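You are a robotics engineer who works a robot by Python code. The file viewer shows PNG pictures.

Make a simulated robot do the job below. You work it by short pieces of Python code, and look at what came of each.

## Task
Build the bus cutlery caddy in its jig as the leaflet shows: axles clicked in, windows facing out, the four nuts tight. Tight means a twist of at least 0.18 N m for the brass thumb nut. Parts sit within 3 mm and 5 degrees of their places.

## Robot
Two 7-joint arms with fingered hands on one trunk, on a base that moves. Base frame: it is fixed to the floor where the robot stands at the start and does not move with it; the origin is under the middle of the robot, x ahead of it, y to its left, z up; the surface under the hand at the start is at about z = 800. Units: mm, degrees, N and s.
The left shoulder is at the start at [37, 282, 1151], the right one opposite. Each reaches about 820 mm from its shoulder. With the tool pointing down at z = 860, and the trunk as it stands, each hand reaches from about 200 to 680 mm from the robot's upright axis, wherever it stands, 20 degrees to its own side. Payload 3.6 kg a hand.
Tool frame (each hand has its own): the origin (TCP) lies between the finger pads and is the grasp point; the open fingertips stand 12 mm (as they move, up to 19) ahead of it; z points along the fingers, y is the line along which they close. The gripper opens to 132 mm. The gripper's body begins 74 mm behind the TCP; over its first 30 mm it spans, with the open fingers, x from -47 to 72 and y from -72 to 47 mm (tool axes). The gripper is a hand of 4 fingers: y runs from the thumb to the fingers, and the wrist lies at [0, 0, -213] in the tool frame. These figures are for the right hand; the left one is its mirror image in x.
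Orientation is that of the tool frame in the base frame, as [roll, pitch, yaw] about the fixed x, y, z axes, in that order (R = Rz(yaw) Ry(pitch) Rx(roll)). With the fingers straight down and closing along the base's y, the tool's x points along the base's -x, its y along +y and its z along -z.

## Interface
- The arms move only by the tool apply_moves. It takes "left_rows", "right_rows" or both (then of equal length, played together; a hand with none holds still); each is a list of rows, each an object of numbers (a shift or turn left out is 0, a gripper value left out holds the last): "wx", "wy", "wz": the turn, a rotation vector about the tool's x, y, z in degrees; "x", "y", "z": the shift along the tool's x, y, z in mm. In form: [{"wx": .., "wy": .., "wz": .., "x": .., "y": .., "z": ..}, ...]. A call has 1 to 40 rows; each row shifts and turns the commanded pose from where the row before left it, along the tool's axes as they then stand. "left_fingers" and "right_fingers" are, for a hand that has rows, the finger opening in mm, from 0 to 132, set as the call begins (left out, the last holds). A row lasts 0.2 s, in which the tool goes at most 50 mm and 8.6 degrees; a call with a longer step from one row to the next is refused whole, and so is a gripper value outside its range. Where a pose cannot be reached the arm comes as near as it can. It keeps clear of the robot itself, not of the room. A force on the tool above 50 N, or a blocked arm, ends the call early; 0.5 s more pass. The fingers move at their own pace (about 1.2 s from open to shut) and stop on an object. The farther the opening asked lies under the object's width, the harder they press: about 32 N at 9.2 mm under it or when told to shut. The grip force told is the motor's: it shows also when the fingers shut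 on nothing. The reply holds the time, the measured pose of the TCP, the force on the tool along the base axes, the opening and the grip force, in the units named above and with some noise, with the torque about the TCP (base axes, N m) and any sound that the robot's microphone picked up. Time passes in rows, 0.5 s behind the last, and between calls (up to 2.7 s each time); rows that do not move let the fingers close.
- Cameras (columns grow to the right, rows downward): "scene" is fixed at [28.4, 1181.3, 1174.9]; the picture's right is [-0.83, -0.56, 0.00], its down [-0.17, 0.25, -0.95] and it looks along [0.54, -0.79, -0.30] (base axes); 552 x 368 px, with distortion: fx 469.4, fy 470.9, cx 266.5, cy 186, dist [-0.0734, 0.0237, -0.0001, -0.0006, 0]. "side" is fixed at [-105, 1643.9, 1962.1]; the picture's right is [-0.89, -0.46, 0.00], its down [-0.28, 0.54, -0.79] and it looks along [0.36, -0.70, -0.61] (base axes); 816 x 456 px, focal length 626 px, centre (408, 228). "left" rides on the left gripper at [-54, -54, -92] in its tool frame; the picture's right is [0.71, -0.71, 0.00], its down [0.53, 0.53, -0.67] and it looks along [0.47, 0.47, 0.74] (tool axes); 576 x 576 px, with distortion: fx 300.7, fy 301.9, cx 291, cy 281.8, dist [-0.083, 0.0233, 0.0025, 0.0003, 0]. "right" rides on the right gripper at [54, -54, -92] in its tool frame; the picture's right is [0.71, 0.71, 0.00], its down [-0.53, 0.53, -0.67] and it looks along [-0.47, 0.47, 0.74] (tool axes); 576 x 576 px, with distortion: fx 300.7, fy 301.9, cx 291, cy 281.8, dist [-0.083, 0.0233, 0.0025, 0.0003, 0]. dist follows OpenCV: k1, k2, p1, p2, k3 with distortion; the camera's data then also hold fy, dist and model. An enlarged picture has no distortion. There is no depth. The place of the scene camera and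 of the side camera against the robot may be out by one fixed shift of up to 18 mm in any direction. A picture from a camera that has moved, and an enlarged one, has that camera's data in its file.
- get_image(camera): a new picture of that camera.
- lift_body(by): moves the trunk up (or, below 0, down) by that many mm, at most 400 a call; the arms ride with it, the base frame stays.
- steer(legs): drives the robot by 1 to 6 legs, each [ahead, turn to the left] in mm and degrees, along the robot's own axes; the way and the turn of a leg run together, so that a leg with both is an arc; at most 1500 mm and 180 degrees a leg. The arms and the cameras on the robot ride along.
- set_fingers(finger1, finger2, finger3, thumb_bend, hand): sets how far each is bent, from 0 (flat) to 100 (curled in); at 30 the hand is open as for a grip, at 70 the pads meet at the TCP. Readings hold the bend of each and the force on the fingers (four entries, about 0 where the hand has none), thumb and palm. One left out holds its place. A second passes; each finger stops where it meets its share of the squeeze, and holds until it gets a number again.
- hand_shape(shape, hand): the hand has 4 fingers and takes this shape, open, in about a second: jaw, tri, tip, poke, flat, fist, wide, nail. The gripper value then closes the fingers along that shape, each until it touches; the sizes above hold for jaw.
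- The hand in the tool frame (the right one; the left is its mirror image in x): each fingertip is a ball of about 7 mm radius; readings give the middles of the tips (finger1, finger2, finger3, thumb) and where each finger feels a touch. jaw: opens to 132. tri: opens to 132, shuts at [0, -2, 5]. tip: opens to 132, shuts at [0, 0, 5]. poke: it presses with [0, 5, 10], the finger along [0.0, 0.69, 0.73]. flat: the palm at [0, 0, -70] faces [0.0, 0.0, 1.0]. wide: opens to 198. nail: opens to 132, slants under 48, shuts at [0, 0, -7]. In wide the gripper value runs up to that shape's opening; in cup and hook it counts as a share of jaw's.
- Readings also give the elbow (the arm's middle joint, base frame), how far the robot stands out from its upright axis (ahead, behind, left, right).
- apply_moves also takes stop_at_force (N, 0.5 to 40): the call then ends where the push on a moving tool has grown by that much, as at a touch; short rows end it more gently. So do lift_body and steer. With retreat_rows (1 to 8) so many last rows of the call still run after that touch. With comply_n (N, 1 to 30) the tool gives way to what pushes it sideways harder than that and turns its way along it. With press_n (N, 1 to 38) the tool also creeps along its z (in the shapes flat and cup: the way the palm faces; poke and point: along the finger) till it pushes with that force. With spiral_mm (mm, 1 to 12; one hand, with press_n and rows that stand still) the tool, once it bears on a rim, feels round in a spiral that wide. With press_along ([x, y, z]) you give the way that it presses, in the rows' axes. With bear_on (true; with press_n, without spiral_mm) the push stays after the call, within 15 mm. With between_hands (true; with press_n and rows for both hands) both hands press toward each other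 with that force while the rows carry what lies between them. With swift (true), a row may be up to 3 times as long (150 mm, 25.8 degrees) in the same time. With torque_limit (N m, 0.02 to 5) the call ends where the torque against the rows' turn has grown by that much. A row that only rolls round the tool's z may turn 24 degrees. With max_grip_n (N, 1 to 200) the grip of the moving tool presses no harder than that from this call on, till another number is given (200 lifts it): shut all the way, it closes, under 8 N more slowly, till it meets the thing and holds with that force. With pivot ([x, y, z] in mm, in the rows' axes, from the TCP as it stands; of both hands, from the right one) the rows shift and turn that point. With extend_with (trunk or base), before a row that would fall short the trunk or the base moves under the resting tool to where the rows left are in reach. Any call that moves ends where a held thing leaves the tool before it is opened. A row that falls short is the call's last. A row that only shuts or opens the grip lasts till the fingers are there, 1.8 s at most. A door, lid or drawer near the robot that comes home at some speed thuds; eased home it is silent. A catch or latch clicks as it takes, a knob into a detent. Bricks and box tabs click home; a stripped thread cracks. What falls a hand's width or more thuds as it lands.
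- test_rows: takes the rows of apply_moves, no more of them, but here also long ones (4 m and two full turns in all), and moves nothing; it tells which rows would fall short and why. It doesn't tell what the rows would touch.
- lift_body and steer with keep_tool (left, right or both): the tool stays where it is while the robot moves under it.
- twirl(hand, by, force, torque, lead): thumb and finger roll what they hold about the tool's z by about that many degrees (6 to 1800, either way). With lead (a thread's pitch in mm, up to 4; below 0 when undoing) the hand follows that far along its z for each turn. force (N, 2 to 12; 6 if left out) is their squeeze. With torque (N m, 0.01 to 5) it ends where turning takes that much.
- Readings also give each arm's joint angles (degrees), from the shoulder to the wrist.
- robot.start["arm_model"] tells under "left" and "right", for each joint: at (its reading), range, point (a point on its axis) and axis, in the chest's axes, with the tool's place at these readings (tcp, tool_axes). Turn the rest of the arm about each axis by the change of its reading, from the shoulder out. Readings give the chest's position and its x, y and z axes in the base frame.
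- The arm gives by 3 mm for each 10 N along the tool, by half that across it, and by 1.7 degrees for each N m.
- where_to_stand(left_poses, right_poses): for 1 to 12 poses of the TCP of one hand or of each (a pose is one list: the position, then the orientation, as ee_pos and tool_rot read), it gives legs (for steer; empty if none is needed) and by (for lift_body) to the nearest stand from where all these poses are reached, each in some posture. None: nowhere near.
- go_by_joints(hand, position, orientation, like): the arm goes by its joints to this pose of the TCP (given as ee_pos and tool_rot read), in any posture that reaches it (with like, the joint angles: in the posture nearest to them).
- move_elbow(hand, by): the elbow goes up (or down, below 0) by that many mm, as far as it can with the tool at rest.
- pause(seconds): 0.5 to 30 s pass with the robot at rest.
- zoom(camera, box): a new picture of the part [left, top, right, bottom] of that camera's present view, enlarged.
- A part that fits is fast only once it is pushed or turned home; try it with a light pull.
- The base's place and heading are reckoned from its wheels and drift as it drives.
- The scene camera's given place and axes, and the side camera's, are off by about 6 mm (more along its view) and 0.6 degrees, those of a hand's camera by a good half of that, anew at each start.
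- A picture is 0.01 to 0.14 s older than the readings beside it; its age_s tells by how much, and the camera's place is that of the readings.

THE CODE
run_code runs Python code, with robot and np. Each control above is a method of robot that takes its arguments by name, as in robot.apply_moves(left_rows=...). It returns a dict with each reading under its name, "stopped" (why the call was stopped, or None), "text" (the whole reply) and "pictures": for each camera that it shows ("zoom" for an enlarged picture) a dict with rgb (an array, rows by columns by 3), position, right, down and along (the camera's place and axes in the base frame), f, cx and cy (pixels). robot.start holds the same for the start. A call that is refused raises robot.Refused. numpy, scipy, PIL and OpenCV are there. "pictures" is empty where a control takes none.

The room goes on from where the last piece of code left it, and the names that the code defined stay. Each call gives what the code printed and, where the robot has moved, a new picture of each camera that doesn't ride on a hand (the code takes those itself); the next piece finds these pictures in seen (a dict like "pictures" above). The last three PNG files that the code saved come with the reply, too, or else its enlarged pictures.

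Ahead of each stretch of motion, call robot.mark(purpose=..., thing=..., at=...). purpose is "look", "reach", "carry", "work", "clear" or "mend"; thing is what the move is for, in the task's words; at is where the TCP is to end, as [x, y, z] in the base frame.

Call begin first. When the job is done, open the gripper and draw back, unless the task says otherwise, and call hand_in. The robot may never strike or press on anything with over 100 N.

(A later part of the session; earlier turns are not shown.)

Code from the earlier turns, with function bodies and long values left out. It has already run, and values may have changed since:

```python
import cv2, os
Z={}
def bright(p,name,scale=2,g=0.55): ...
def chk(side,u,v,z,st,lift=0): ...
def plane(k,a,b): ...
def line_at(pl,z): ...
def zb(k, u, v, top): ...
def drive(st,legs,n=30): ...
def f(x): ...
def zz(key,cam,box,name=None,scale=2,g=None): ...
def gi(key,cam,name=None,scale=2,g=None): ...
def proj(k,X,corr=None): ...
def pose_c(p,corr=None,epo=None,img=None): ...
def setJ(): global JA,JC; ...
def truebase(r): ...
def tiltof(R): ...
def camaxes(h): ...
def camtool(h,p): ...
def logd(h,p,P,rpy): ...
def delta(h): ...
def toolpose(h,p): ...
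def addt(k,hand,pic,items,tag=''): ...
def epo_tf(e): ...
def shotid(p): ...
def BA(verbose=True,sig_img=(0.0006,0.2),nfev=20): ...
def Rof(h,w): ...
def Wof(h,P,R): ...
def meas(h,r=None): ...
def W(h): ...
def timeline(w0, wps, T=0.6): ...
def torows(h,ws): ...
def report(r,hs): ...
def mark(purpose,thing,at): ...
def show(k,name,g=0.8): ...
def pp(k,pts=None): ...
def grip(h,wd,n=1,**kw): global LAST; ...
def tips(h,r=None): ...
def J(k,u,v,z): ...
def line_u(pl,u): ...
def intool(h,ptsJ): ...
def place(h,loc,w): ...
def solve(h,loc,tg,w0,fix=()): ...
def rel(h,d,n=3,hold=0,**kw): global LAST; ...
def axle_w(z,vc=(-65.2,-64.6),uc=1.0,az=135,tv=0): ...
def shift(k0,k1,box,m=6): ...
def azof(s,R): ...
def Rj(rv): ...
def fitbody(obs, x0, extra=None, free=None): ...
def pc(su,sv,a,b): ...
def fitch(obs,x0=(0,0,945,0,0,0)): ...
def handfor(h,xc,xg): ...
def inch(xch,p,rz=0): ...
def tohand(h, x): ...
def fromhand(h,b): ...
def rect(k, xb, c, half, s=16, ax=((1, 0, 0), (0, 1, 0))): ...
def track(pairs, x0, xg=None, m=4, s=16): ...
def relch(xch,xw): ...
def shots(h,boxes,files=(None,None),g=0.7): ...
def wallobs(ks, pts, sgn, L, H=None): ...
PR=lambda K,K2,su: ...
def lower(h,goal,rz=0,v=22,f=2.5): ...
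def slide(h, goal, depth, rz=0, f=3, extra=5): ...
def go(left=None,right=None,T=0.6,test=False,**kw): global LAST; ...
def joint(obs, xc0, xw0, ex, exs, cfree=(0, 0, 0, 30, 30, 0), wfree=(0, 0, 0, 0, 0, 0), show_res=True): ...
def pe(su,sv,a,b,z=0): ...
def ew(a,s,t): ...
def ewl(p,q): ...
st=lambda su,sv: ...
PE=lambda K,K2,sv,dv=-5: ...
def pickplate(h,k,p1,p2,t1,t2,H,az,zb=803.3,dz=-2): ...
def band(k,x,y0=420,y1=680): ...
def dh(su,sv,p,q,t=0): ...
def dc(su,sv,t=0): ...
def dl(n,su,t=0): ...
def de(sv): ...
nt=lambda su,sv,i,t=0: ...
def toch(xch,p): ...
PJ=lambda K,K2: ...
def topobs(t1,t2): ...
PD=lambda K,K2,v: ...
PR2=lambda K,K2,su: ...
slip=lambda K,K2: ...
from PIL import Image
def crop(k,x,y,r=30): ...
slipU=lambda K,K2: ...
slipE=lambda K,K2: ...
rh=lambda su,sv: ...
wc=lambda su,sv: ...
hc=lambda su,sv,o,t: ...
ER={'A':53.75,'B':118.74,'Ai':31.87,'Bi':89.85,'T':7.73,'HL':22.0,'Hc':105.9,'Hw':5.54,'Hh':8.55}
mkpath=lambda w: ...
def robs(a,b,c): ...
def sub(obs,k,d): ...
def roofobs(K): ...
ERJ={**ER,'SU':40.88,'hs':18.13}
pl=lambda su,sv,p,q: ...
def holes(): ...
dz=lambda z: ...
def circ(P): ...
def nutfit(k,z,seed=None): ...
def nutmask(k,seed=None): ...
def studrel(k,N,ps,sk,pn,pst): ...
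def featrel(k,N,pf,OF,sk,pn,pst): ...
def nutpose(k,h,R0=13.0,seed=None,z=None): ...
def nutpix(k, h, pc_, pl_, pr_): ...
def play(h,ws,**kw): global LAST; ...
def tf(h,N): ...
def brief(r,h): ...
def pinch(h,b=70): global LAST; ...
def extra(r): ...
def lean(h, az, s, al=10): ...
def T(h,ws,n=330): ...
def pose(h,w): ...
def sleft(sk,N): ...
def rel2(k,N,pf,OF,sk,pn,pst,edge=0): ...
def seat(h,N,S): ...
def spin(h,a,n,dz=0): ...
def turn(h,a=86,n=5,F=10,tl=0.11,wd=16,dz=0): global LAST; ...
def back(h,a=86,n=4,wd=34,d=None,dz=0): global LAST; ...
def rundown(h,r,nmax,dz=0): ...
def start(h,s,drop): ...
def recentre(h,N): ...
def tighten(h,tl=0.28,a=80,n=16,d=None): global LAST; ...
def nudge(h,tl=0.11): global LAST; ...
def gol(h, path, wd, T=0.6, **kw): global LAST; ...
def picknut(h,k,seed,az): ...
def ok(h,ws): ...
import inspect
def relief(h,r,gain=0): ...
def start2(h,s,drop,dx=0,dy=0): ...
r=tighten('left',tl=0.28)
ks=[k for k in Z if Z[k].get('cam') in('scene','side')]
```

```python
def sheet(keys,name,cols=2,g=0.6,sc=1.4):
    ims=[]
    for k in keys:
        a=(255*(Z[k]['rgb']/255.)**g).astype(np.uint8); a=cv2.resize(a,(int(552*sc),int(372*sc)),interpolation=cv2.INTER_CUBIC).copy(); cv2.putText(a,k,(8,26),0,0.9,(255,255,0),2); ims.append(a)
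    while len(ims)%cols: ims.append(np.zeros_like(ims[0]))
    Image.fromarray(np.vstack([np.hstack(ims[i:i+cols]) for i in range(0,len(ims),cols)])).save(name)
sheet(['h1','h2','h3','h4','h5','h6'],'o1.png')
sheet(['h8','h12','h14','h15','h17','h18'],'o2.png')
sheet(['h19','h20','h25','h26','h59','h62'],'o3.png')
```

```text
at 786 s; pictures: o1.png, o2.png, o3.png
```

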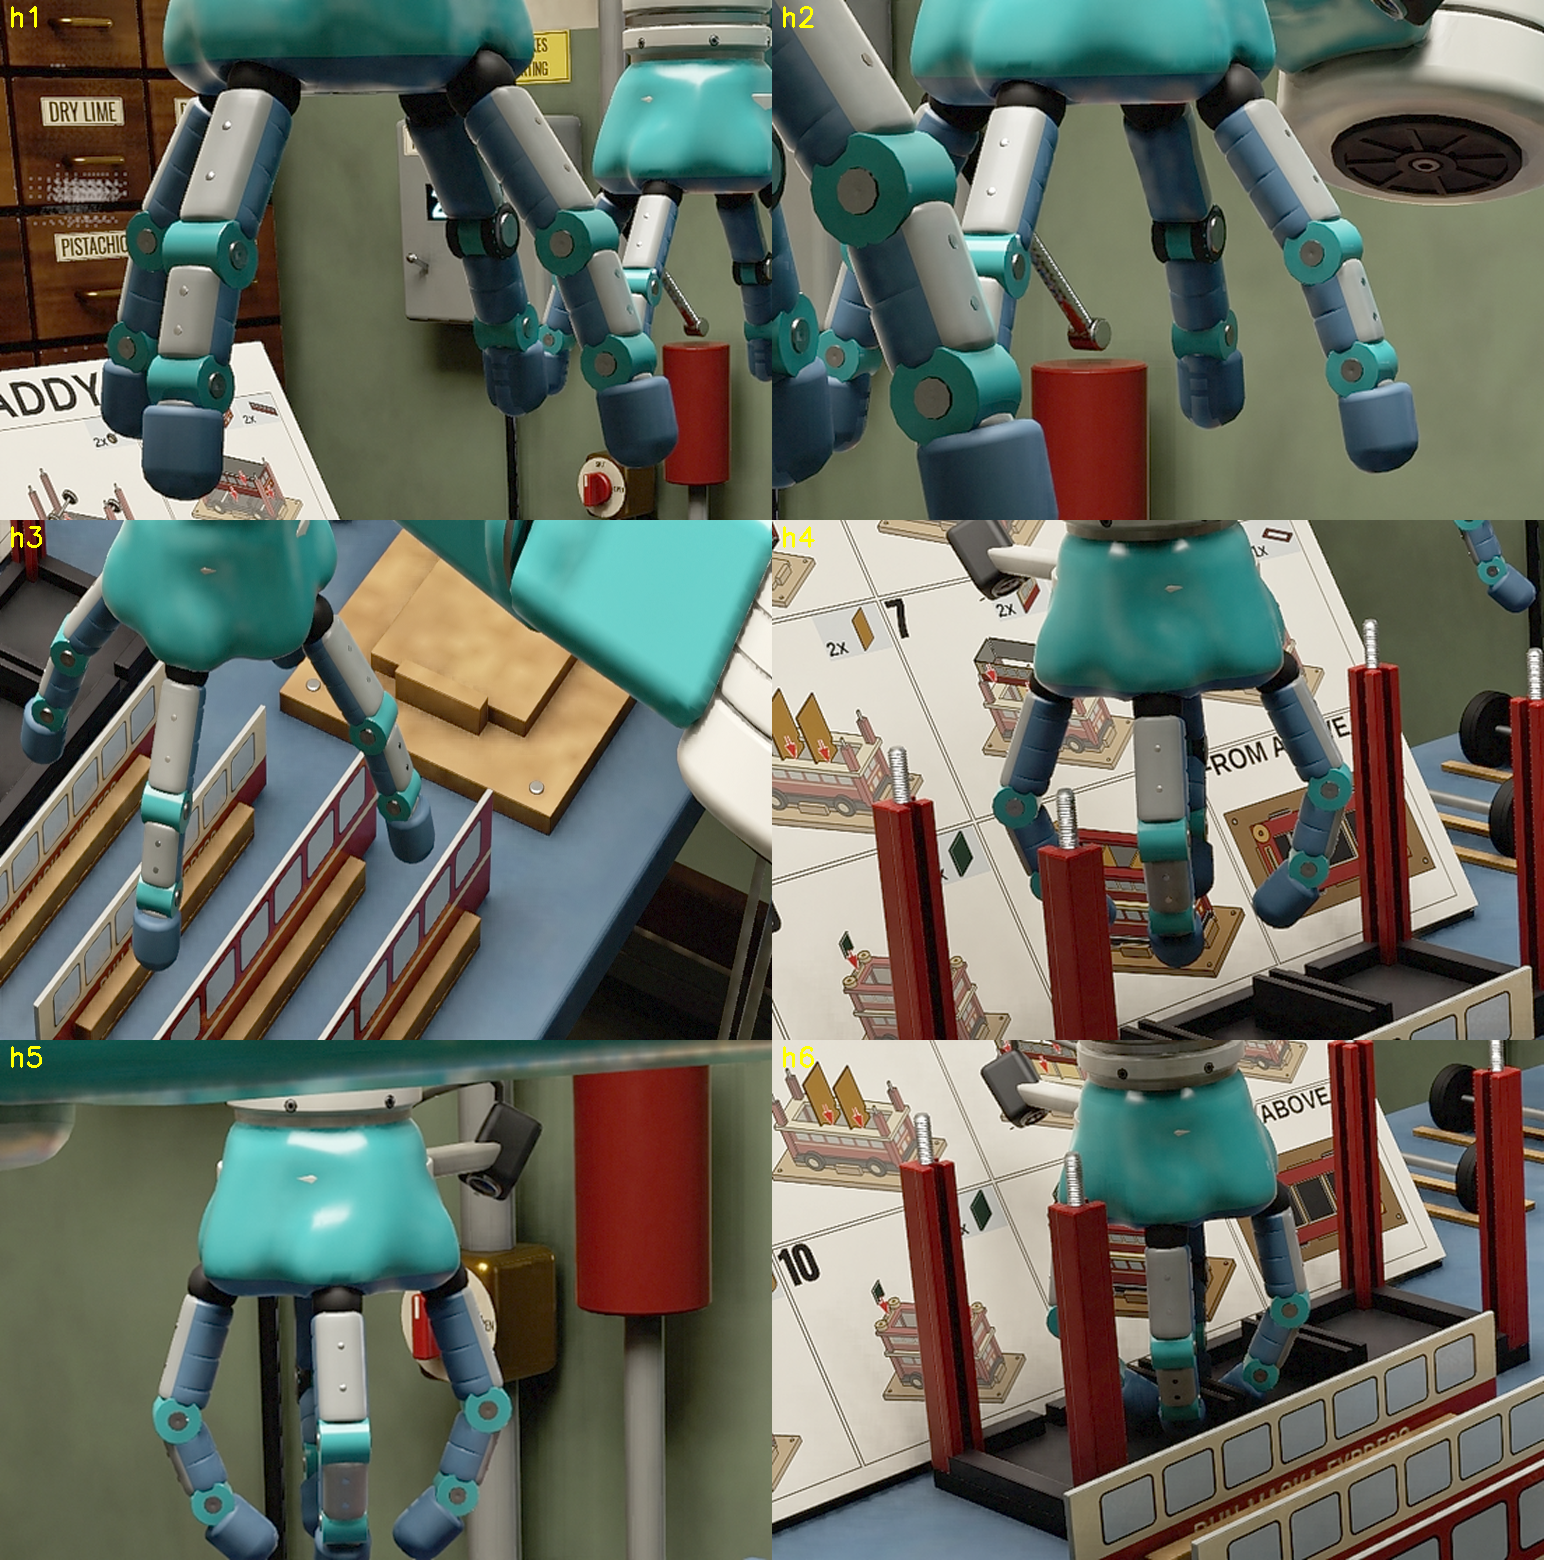

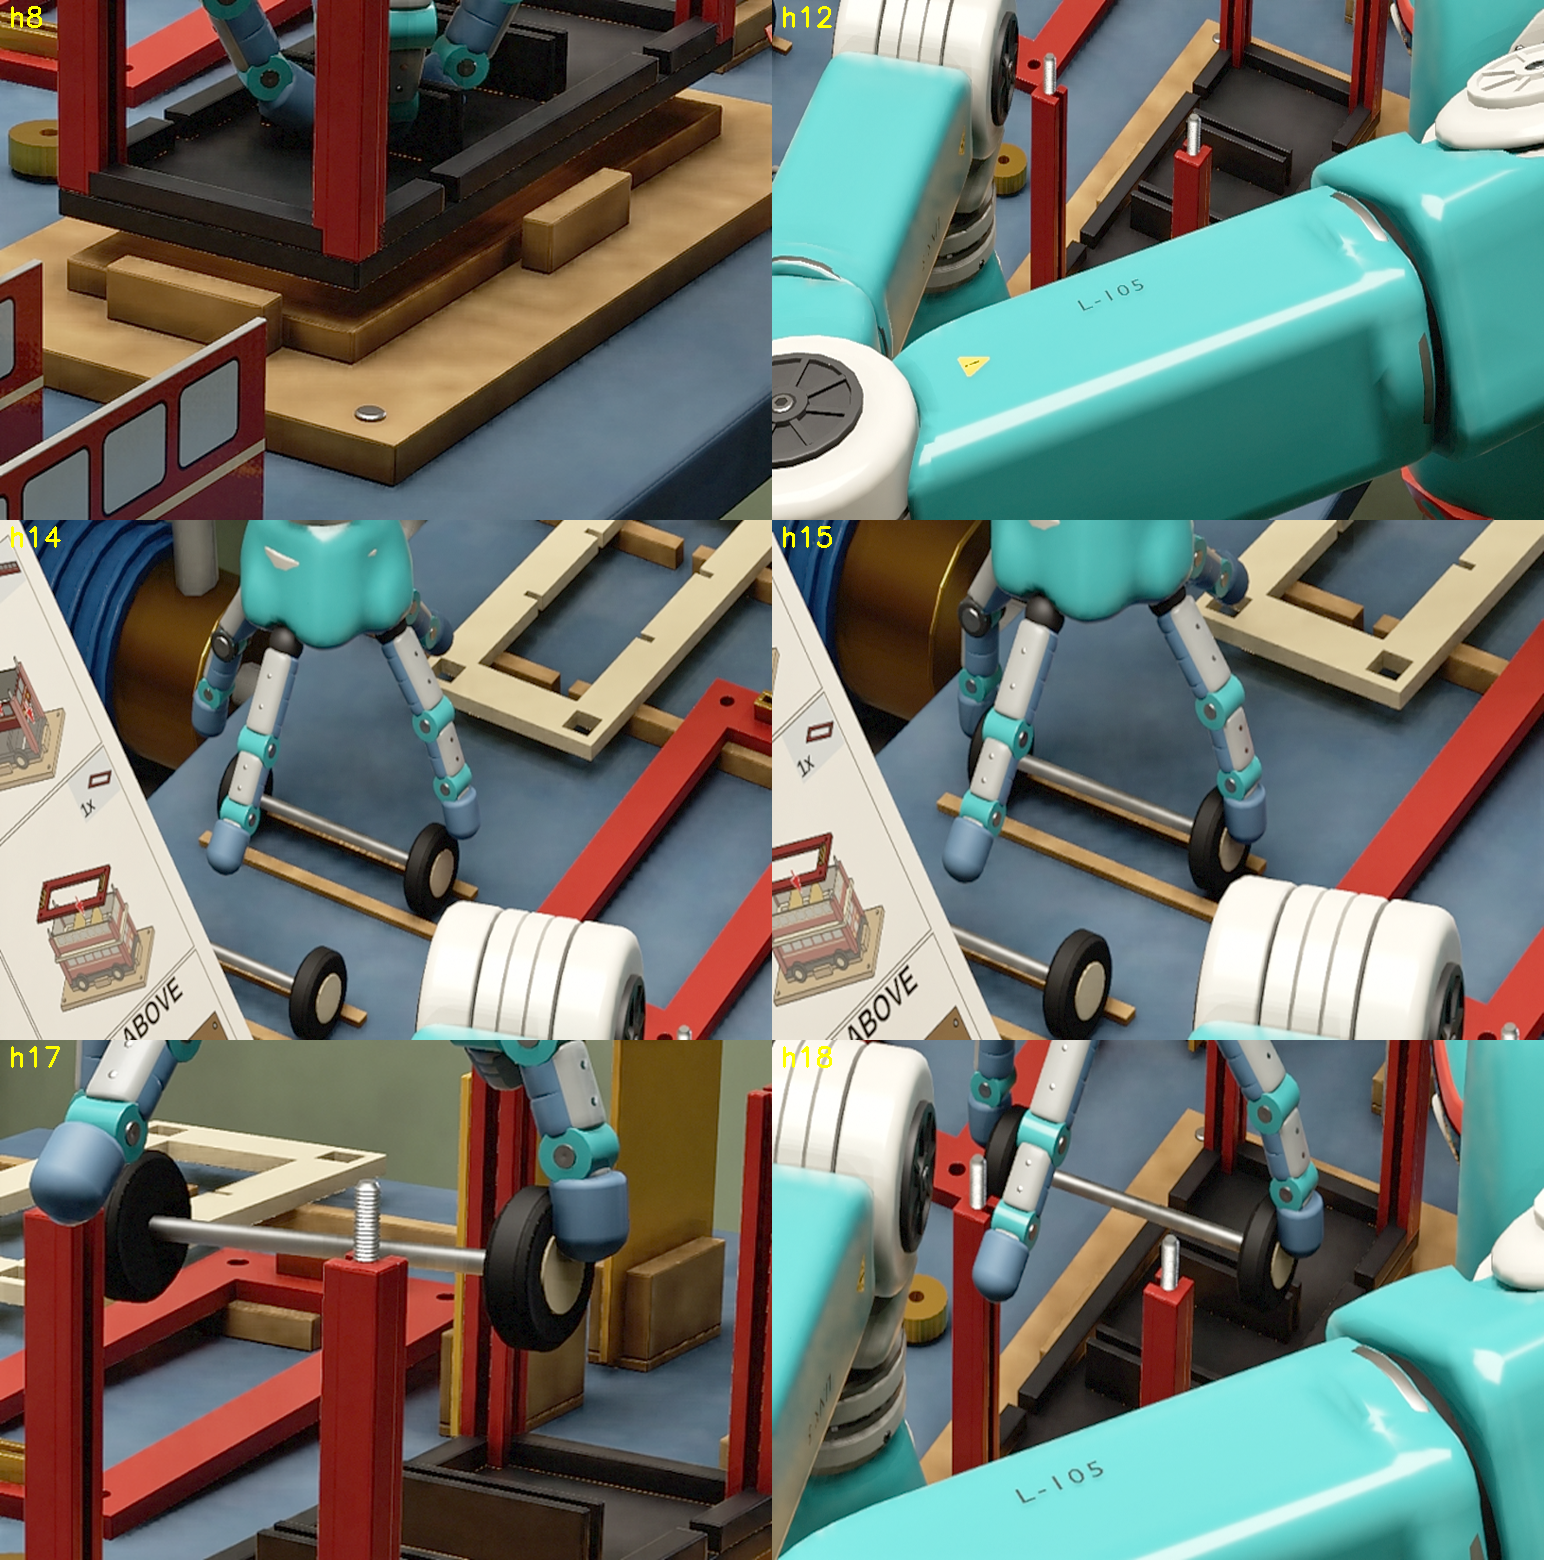

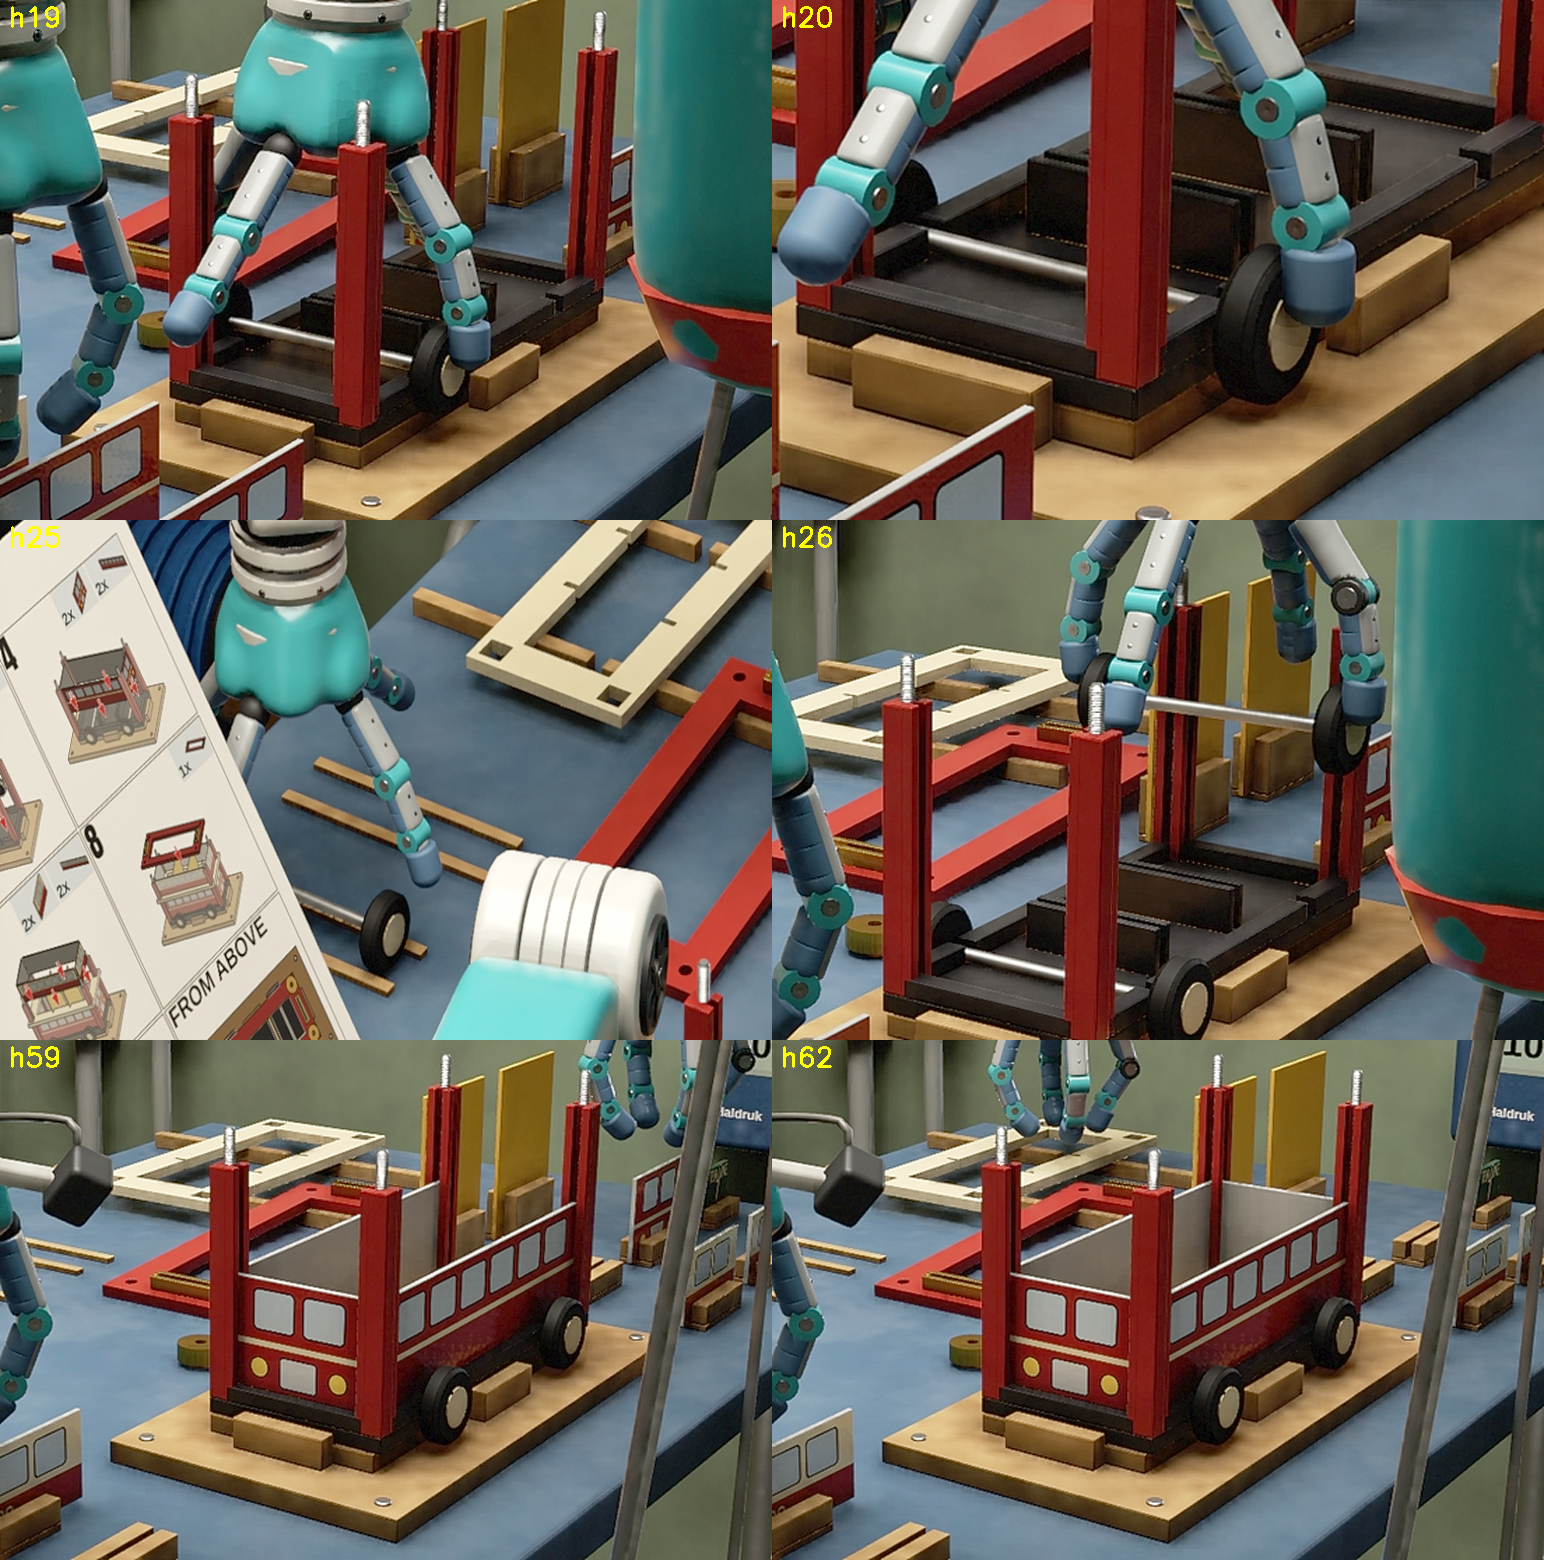

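```python
bright(Z['h74'],'o1.png',2,0.6); bright(Z['sd'],'o2.png',2,0.7); bright(Z['s'],'o3.png',2,0.6)
print(ER,ERJ)
```

```text
{'A': 53.75, 'B': 118.74, 'Ai': 31.87, 'Bi': 89.85, 'T': 7.73, 'HL': 22.0, 'Hc': 105.9, 'Hw': 5.54, 'Hh': 8.55} {'A': 53.75, 'B': 118.74, 'Ai': 31.87, 'Bi': 89.85, 'T': 7.73, 'HL': 22.0, 'Hc': 105.9, 'Hw': 5.54, 'Hh': 8.55, 'SU': 40.88, 'hs': 18.13}
at 786 s; pictures: o1.png, o2.png, o3.png
```

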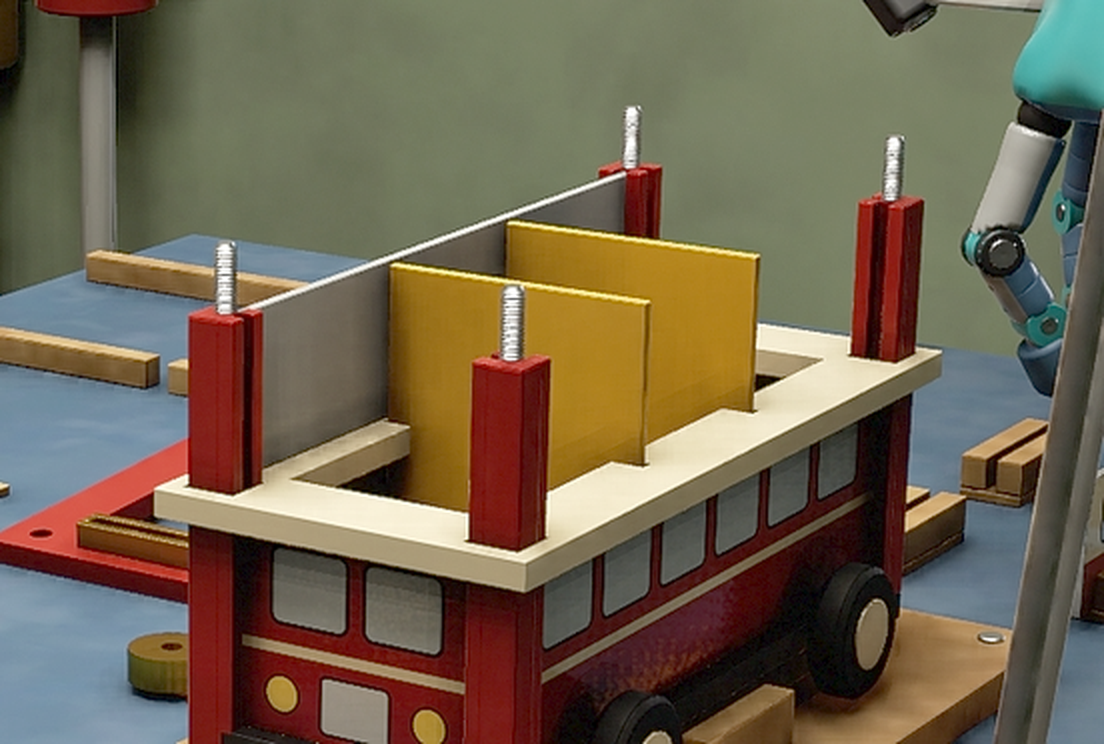

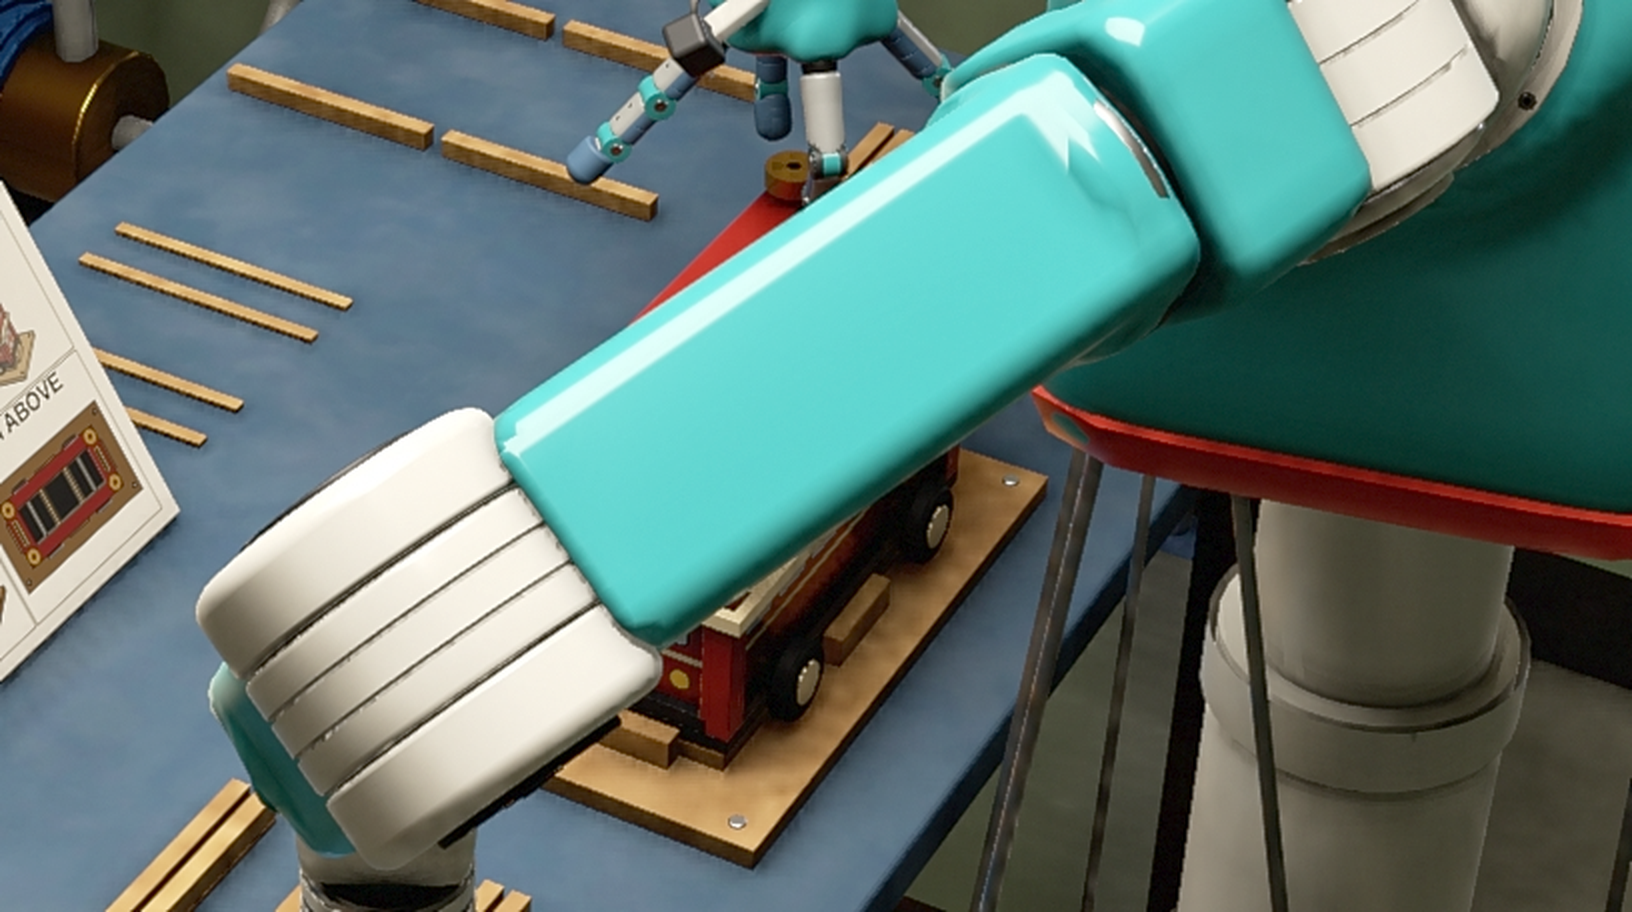

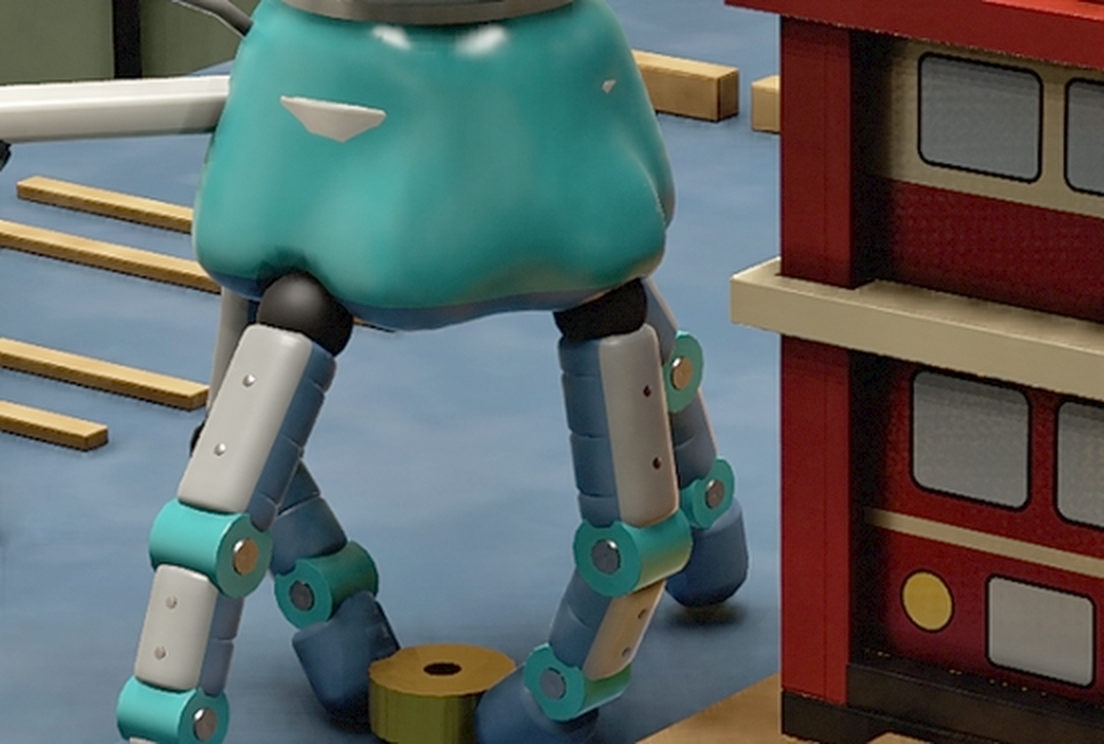

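```python
zz('m4','scene',[280,120,400,200],'m4.png',g=0.8)
A_,B_=53.75,118.74
bef=[('m4',(84,339),(A_,B_,0)),('m4',(521,408),(-A_,B_,0)),('m4',(1028,206),(-A_,-B_,0)),('m4',(954,168),(-40.88,-105.93,10.4)),('m4',(168,288),(40.88,105.93,10.4)),('m4',(648,119),(40.88,-105.93,13)),('m4',(504,326),(-40.88,105.93,13))]
xb,res=fitbody(bef,[0,-1,954,0,0,0],free=[0,1,0,5,5,0]); print('before',xb.round(2),res.round(1).ravel())
aft=[('m1',(266,236),(A_,B_,0)),('m1',(498,262),(-A_,B_,0)),('m1',(811,153),(-A_,-B_,0)),('m1',(768,132),(-40.88,-105.93,10.4)),('m1',(600,114),(40.88,-105.93,13)),('m1',(489,215),(-40.88,105.93,13)),
('m3',(860,81),(40.88,-105.93,13)),('m3',(760,416),(-40.88,105.93,13)),('m3',(563,351),(40.88,105.93,13)),('m3',(1048,142),(-40.88,-105.93,10.4)),('m3',(514,394),(A_,B_,0)),('m3',(779,474),(-A_,B_,0)),('m3',(1096,158),(-A_,-B_,0))]
xa,res=fitbody(aft,[0,-1,954,0,0,0]); print('after',xa.round(2),res.round(1).ravel())
zz('m5','scene',[335,195,395,235],'m5.png',g=0.5)
zz('m6','left',[0,0,576,576],'m6.png',g=0.7)
```

```text
before [ -0.74   0.2  953.42   0.06   0.01  -0.24] [ 0.5 -0.6  2.1  1.7 -2.9 -0.1  0.5 -1.7  0.2 -0.6  2.4  1.8 -2.6 -0.7]
after [  7.24  -0.69 955.16   0.07   3.47  -2.95] [ 0.9 -0.2  2.  -1.7 -1.1 -0.9  0.2 -0.9  2.3  1.7  0.   0.4 -0.1  1.2  0.6  0.9  0.9  1.8 -0.2 -0.7  2.1 -3.5 -4.7  2.3 -2.6 -0.5]
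at 786 s; pictures: m4.png, m5.png, m6.png
```

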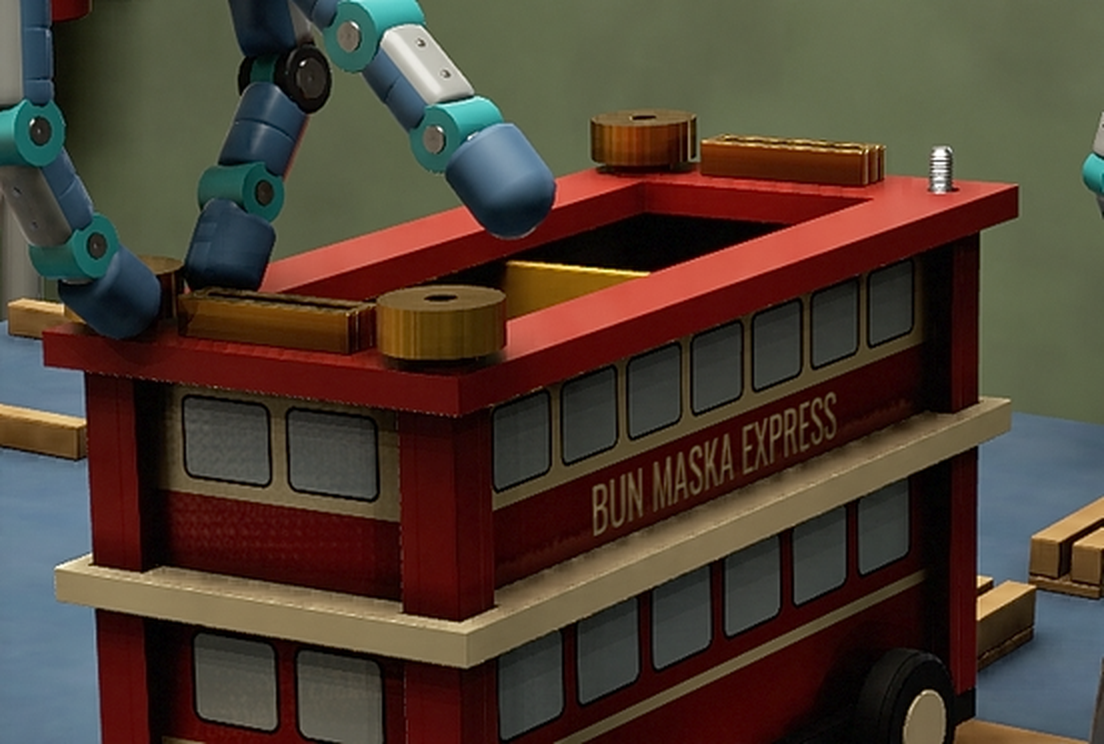

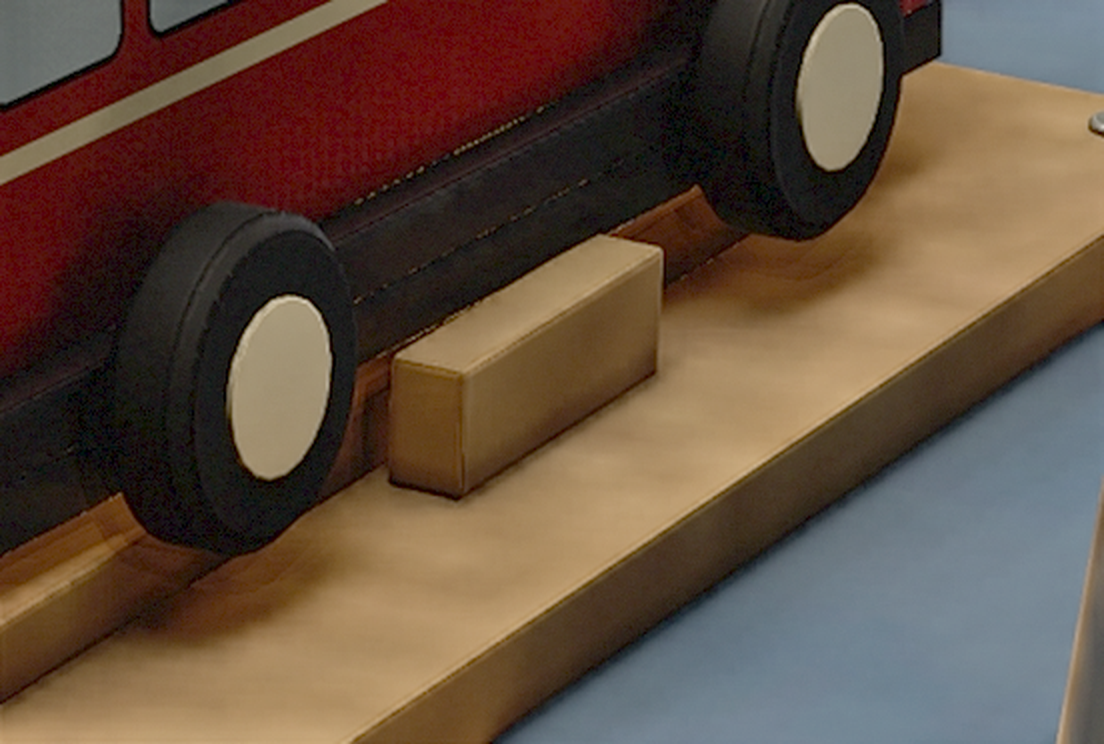

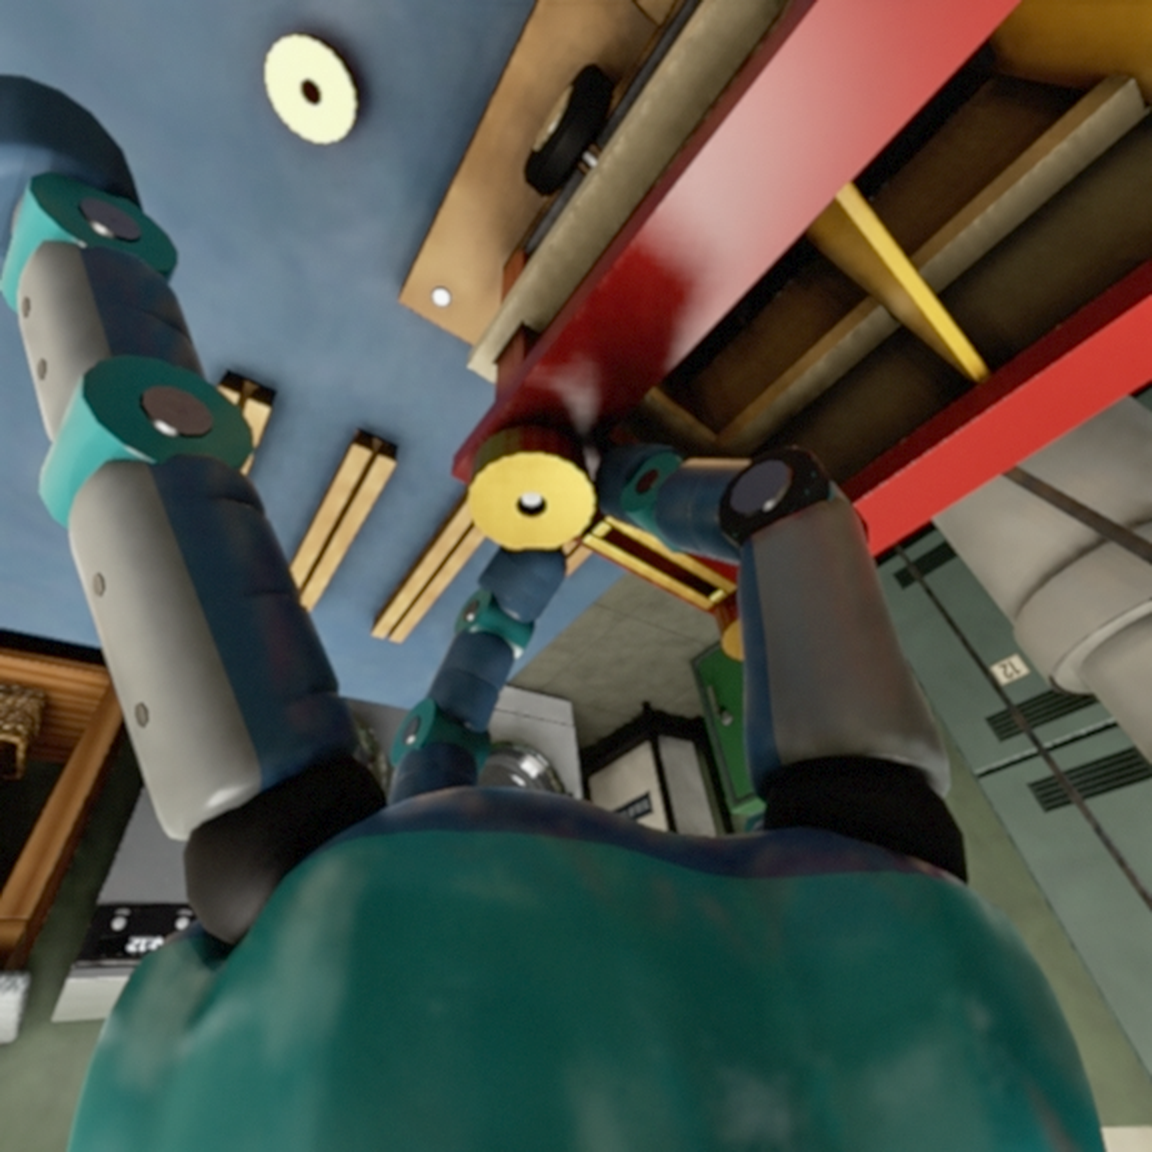

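```python
zz('m7','left',[250,15,330,105],'m7.png',g=0.6)
import linecache
fn_=inspect.getsourcefile(axle_w) or axle_w.__code__.co_filename
print(axle_w.__code__.co_filename, gol.__code__.co_filename, fitch.__code__.co_filename)
sheet(['h21','h22','h23','h24','h27','h28'],'o1.png')
sheet(['h29','h30','h31','h32','h33','h34'],'o2.png')
```

```text
code63 code239 code108
at 786 s; pictures: m7.png, o1.png, o2.png
```

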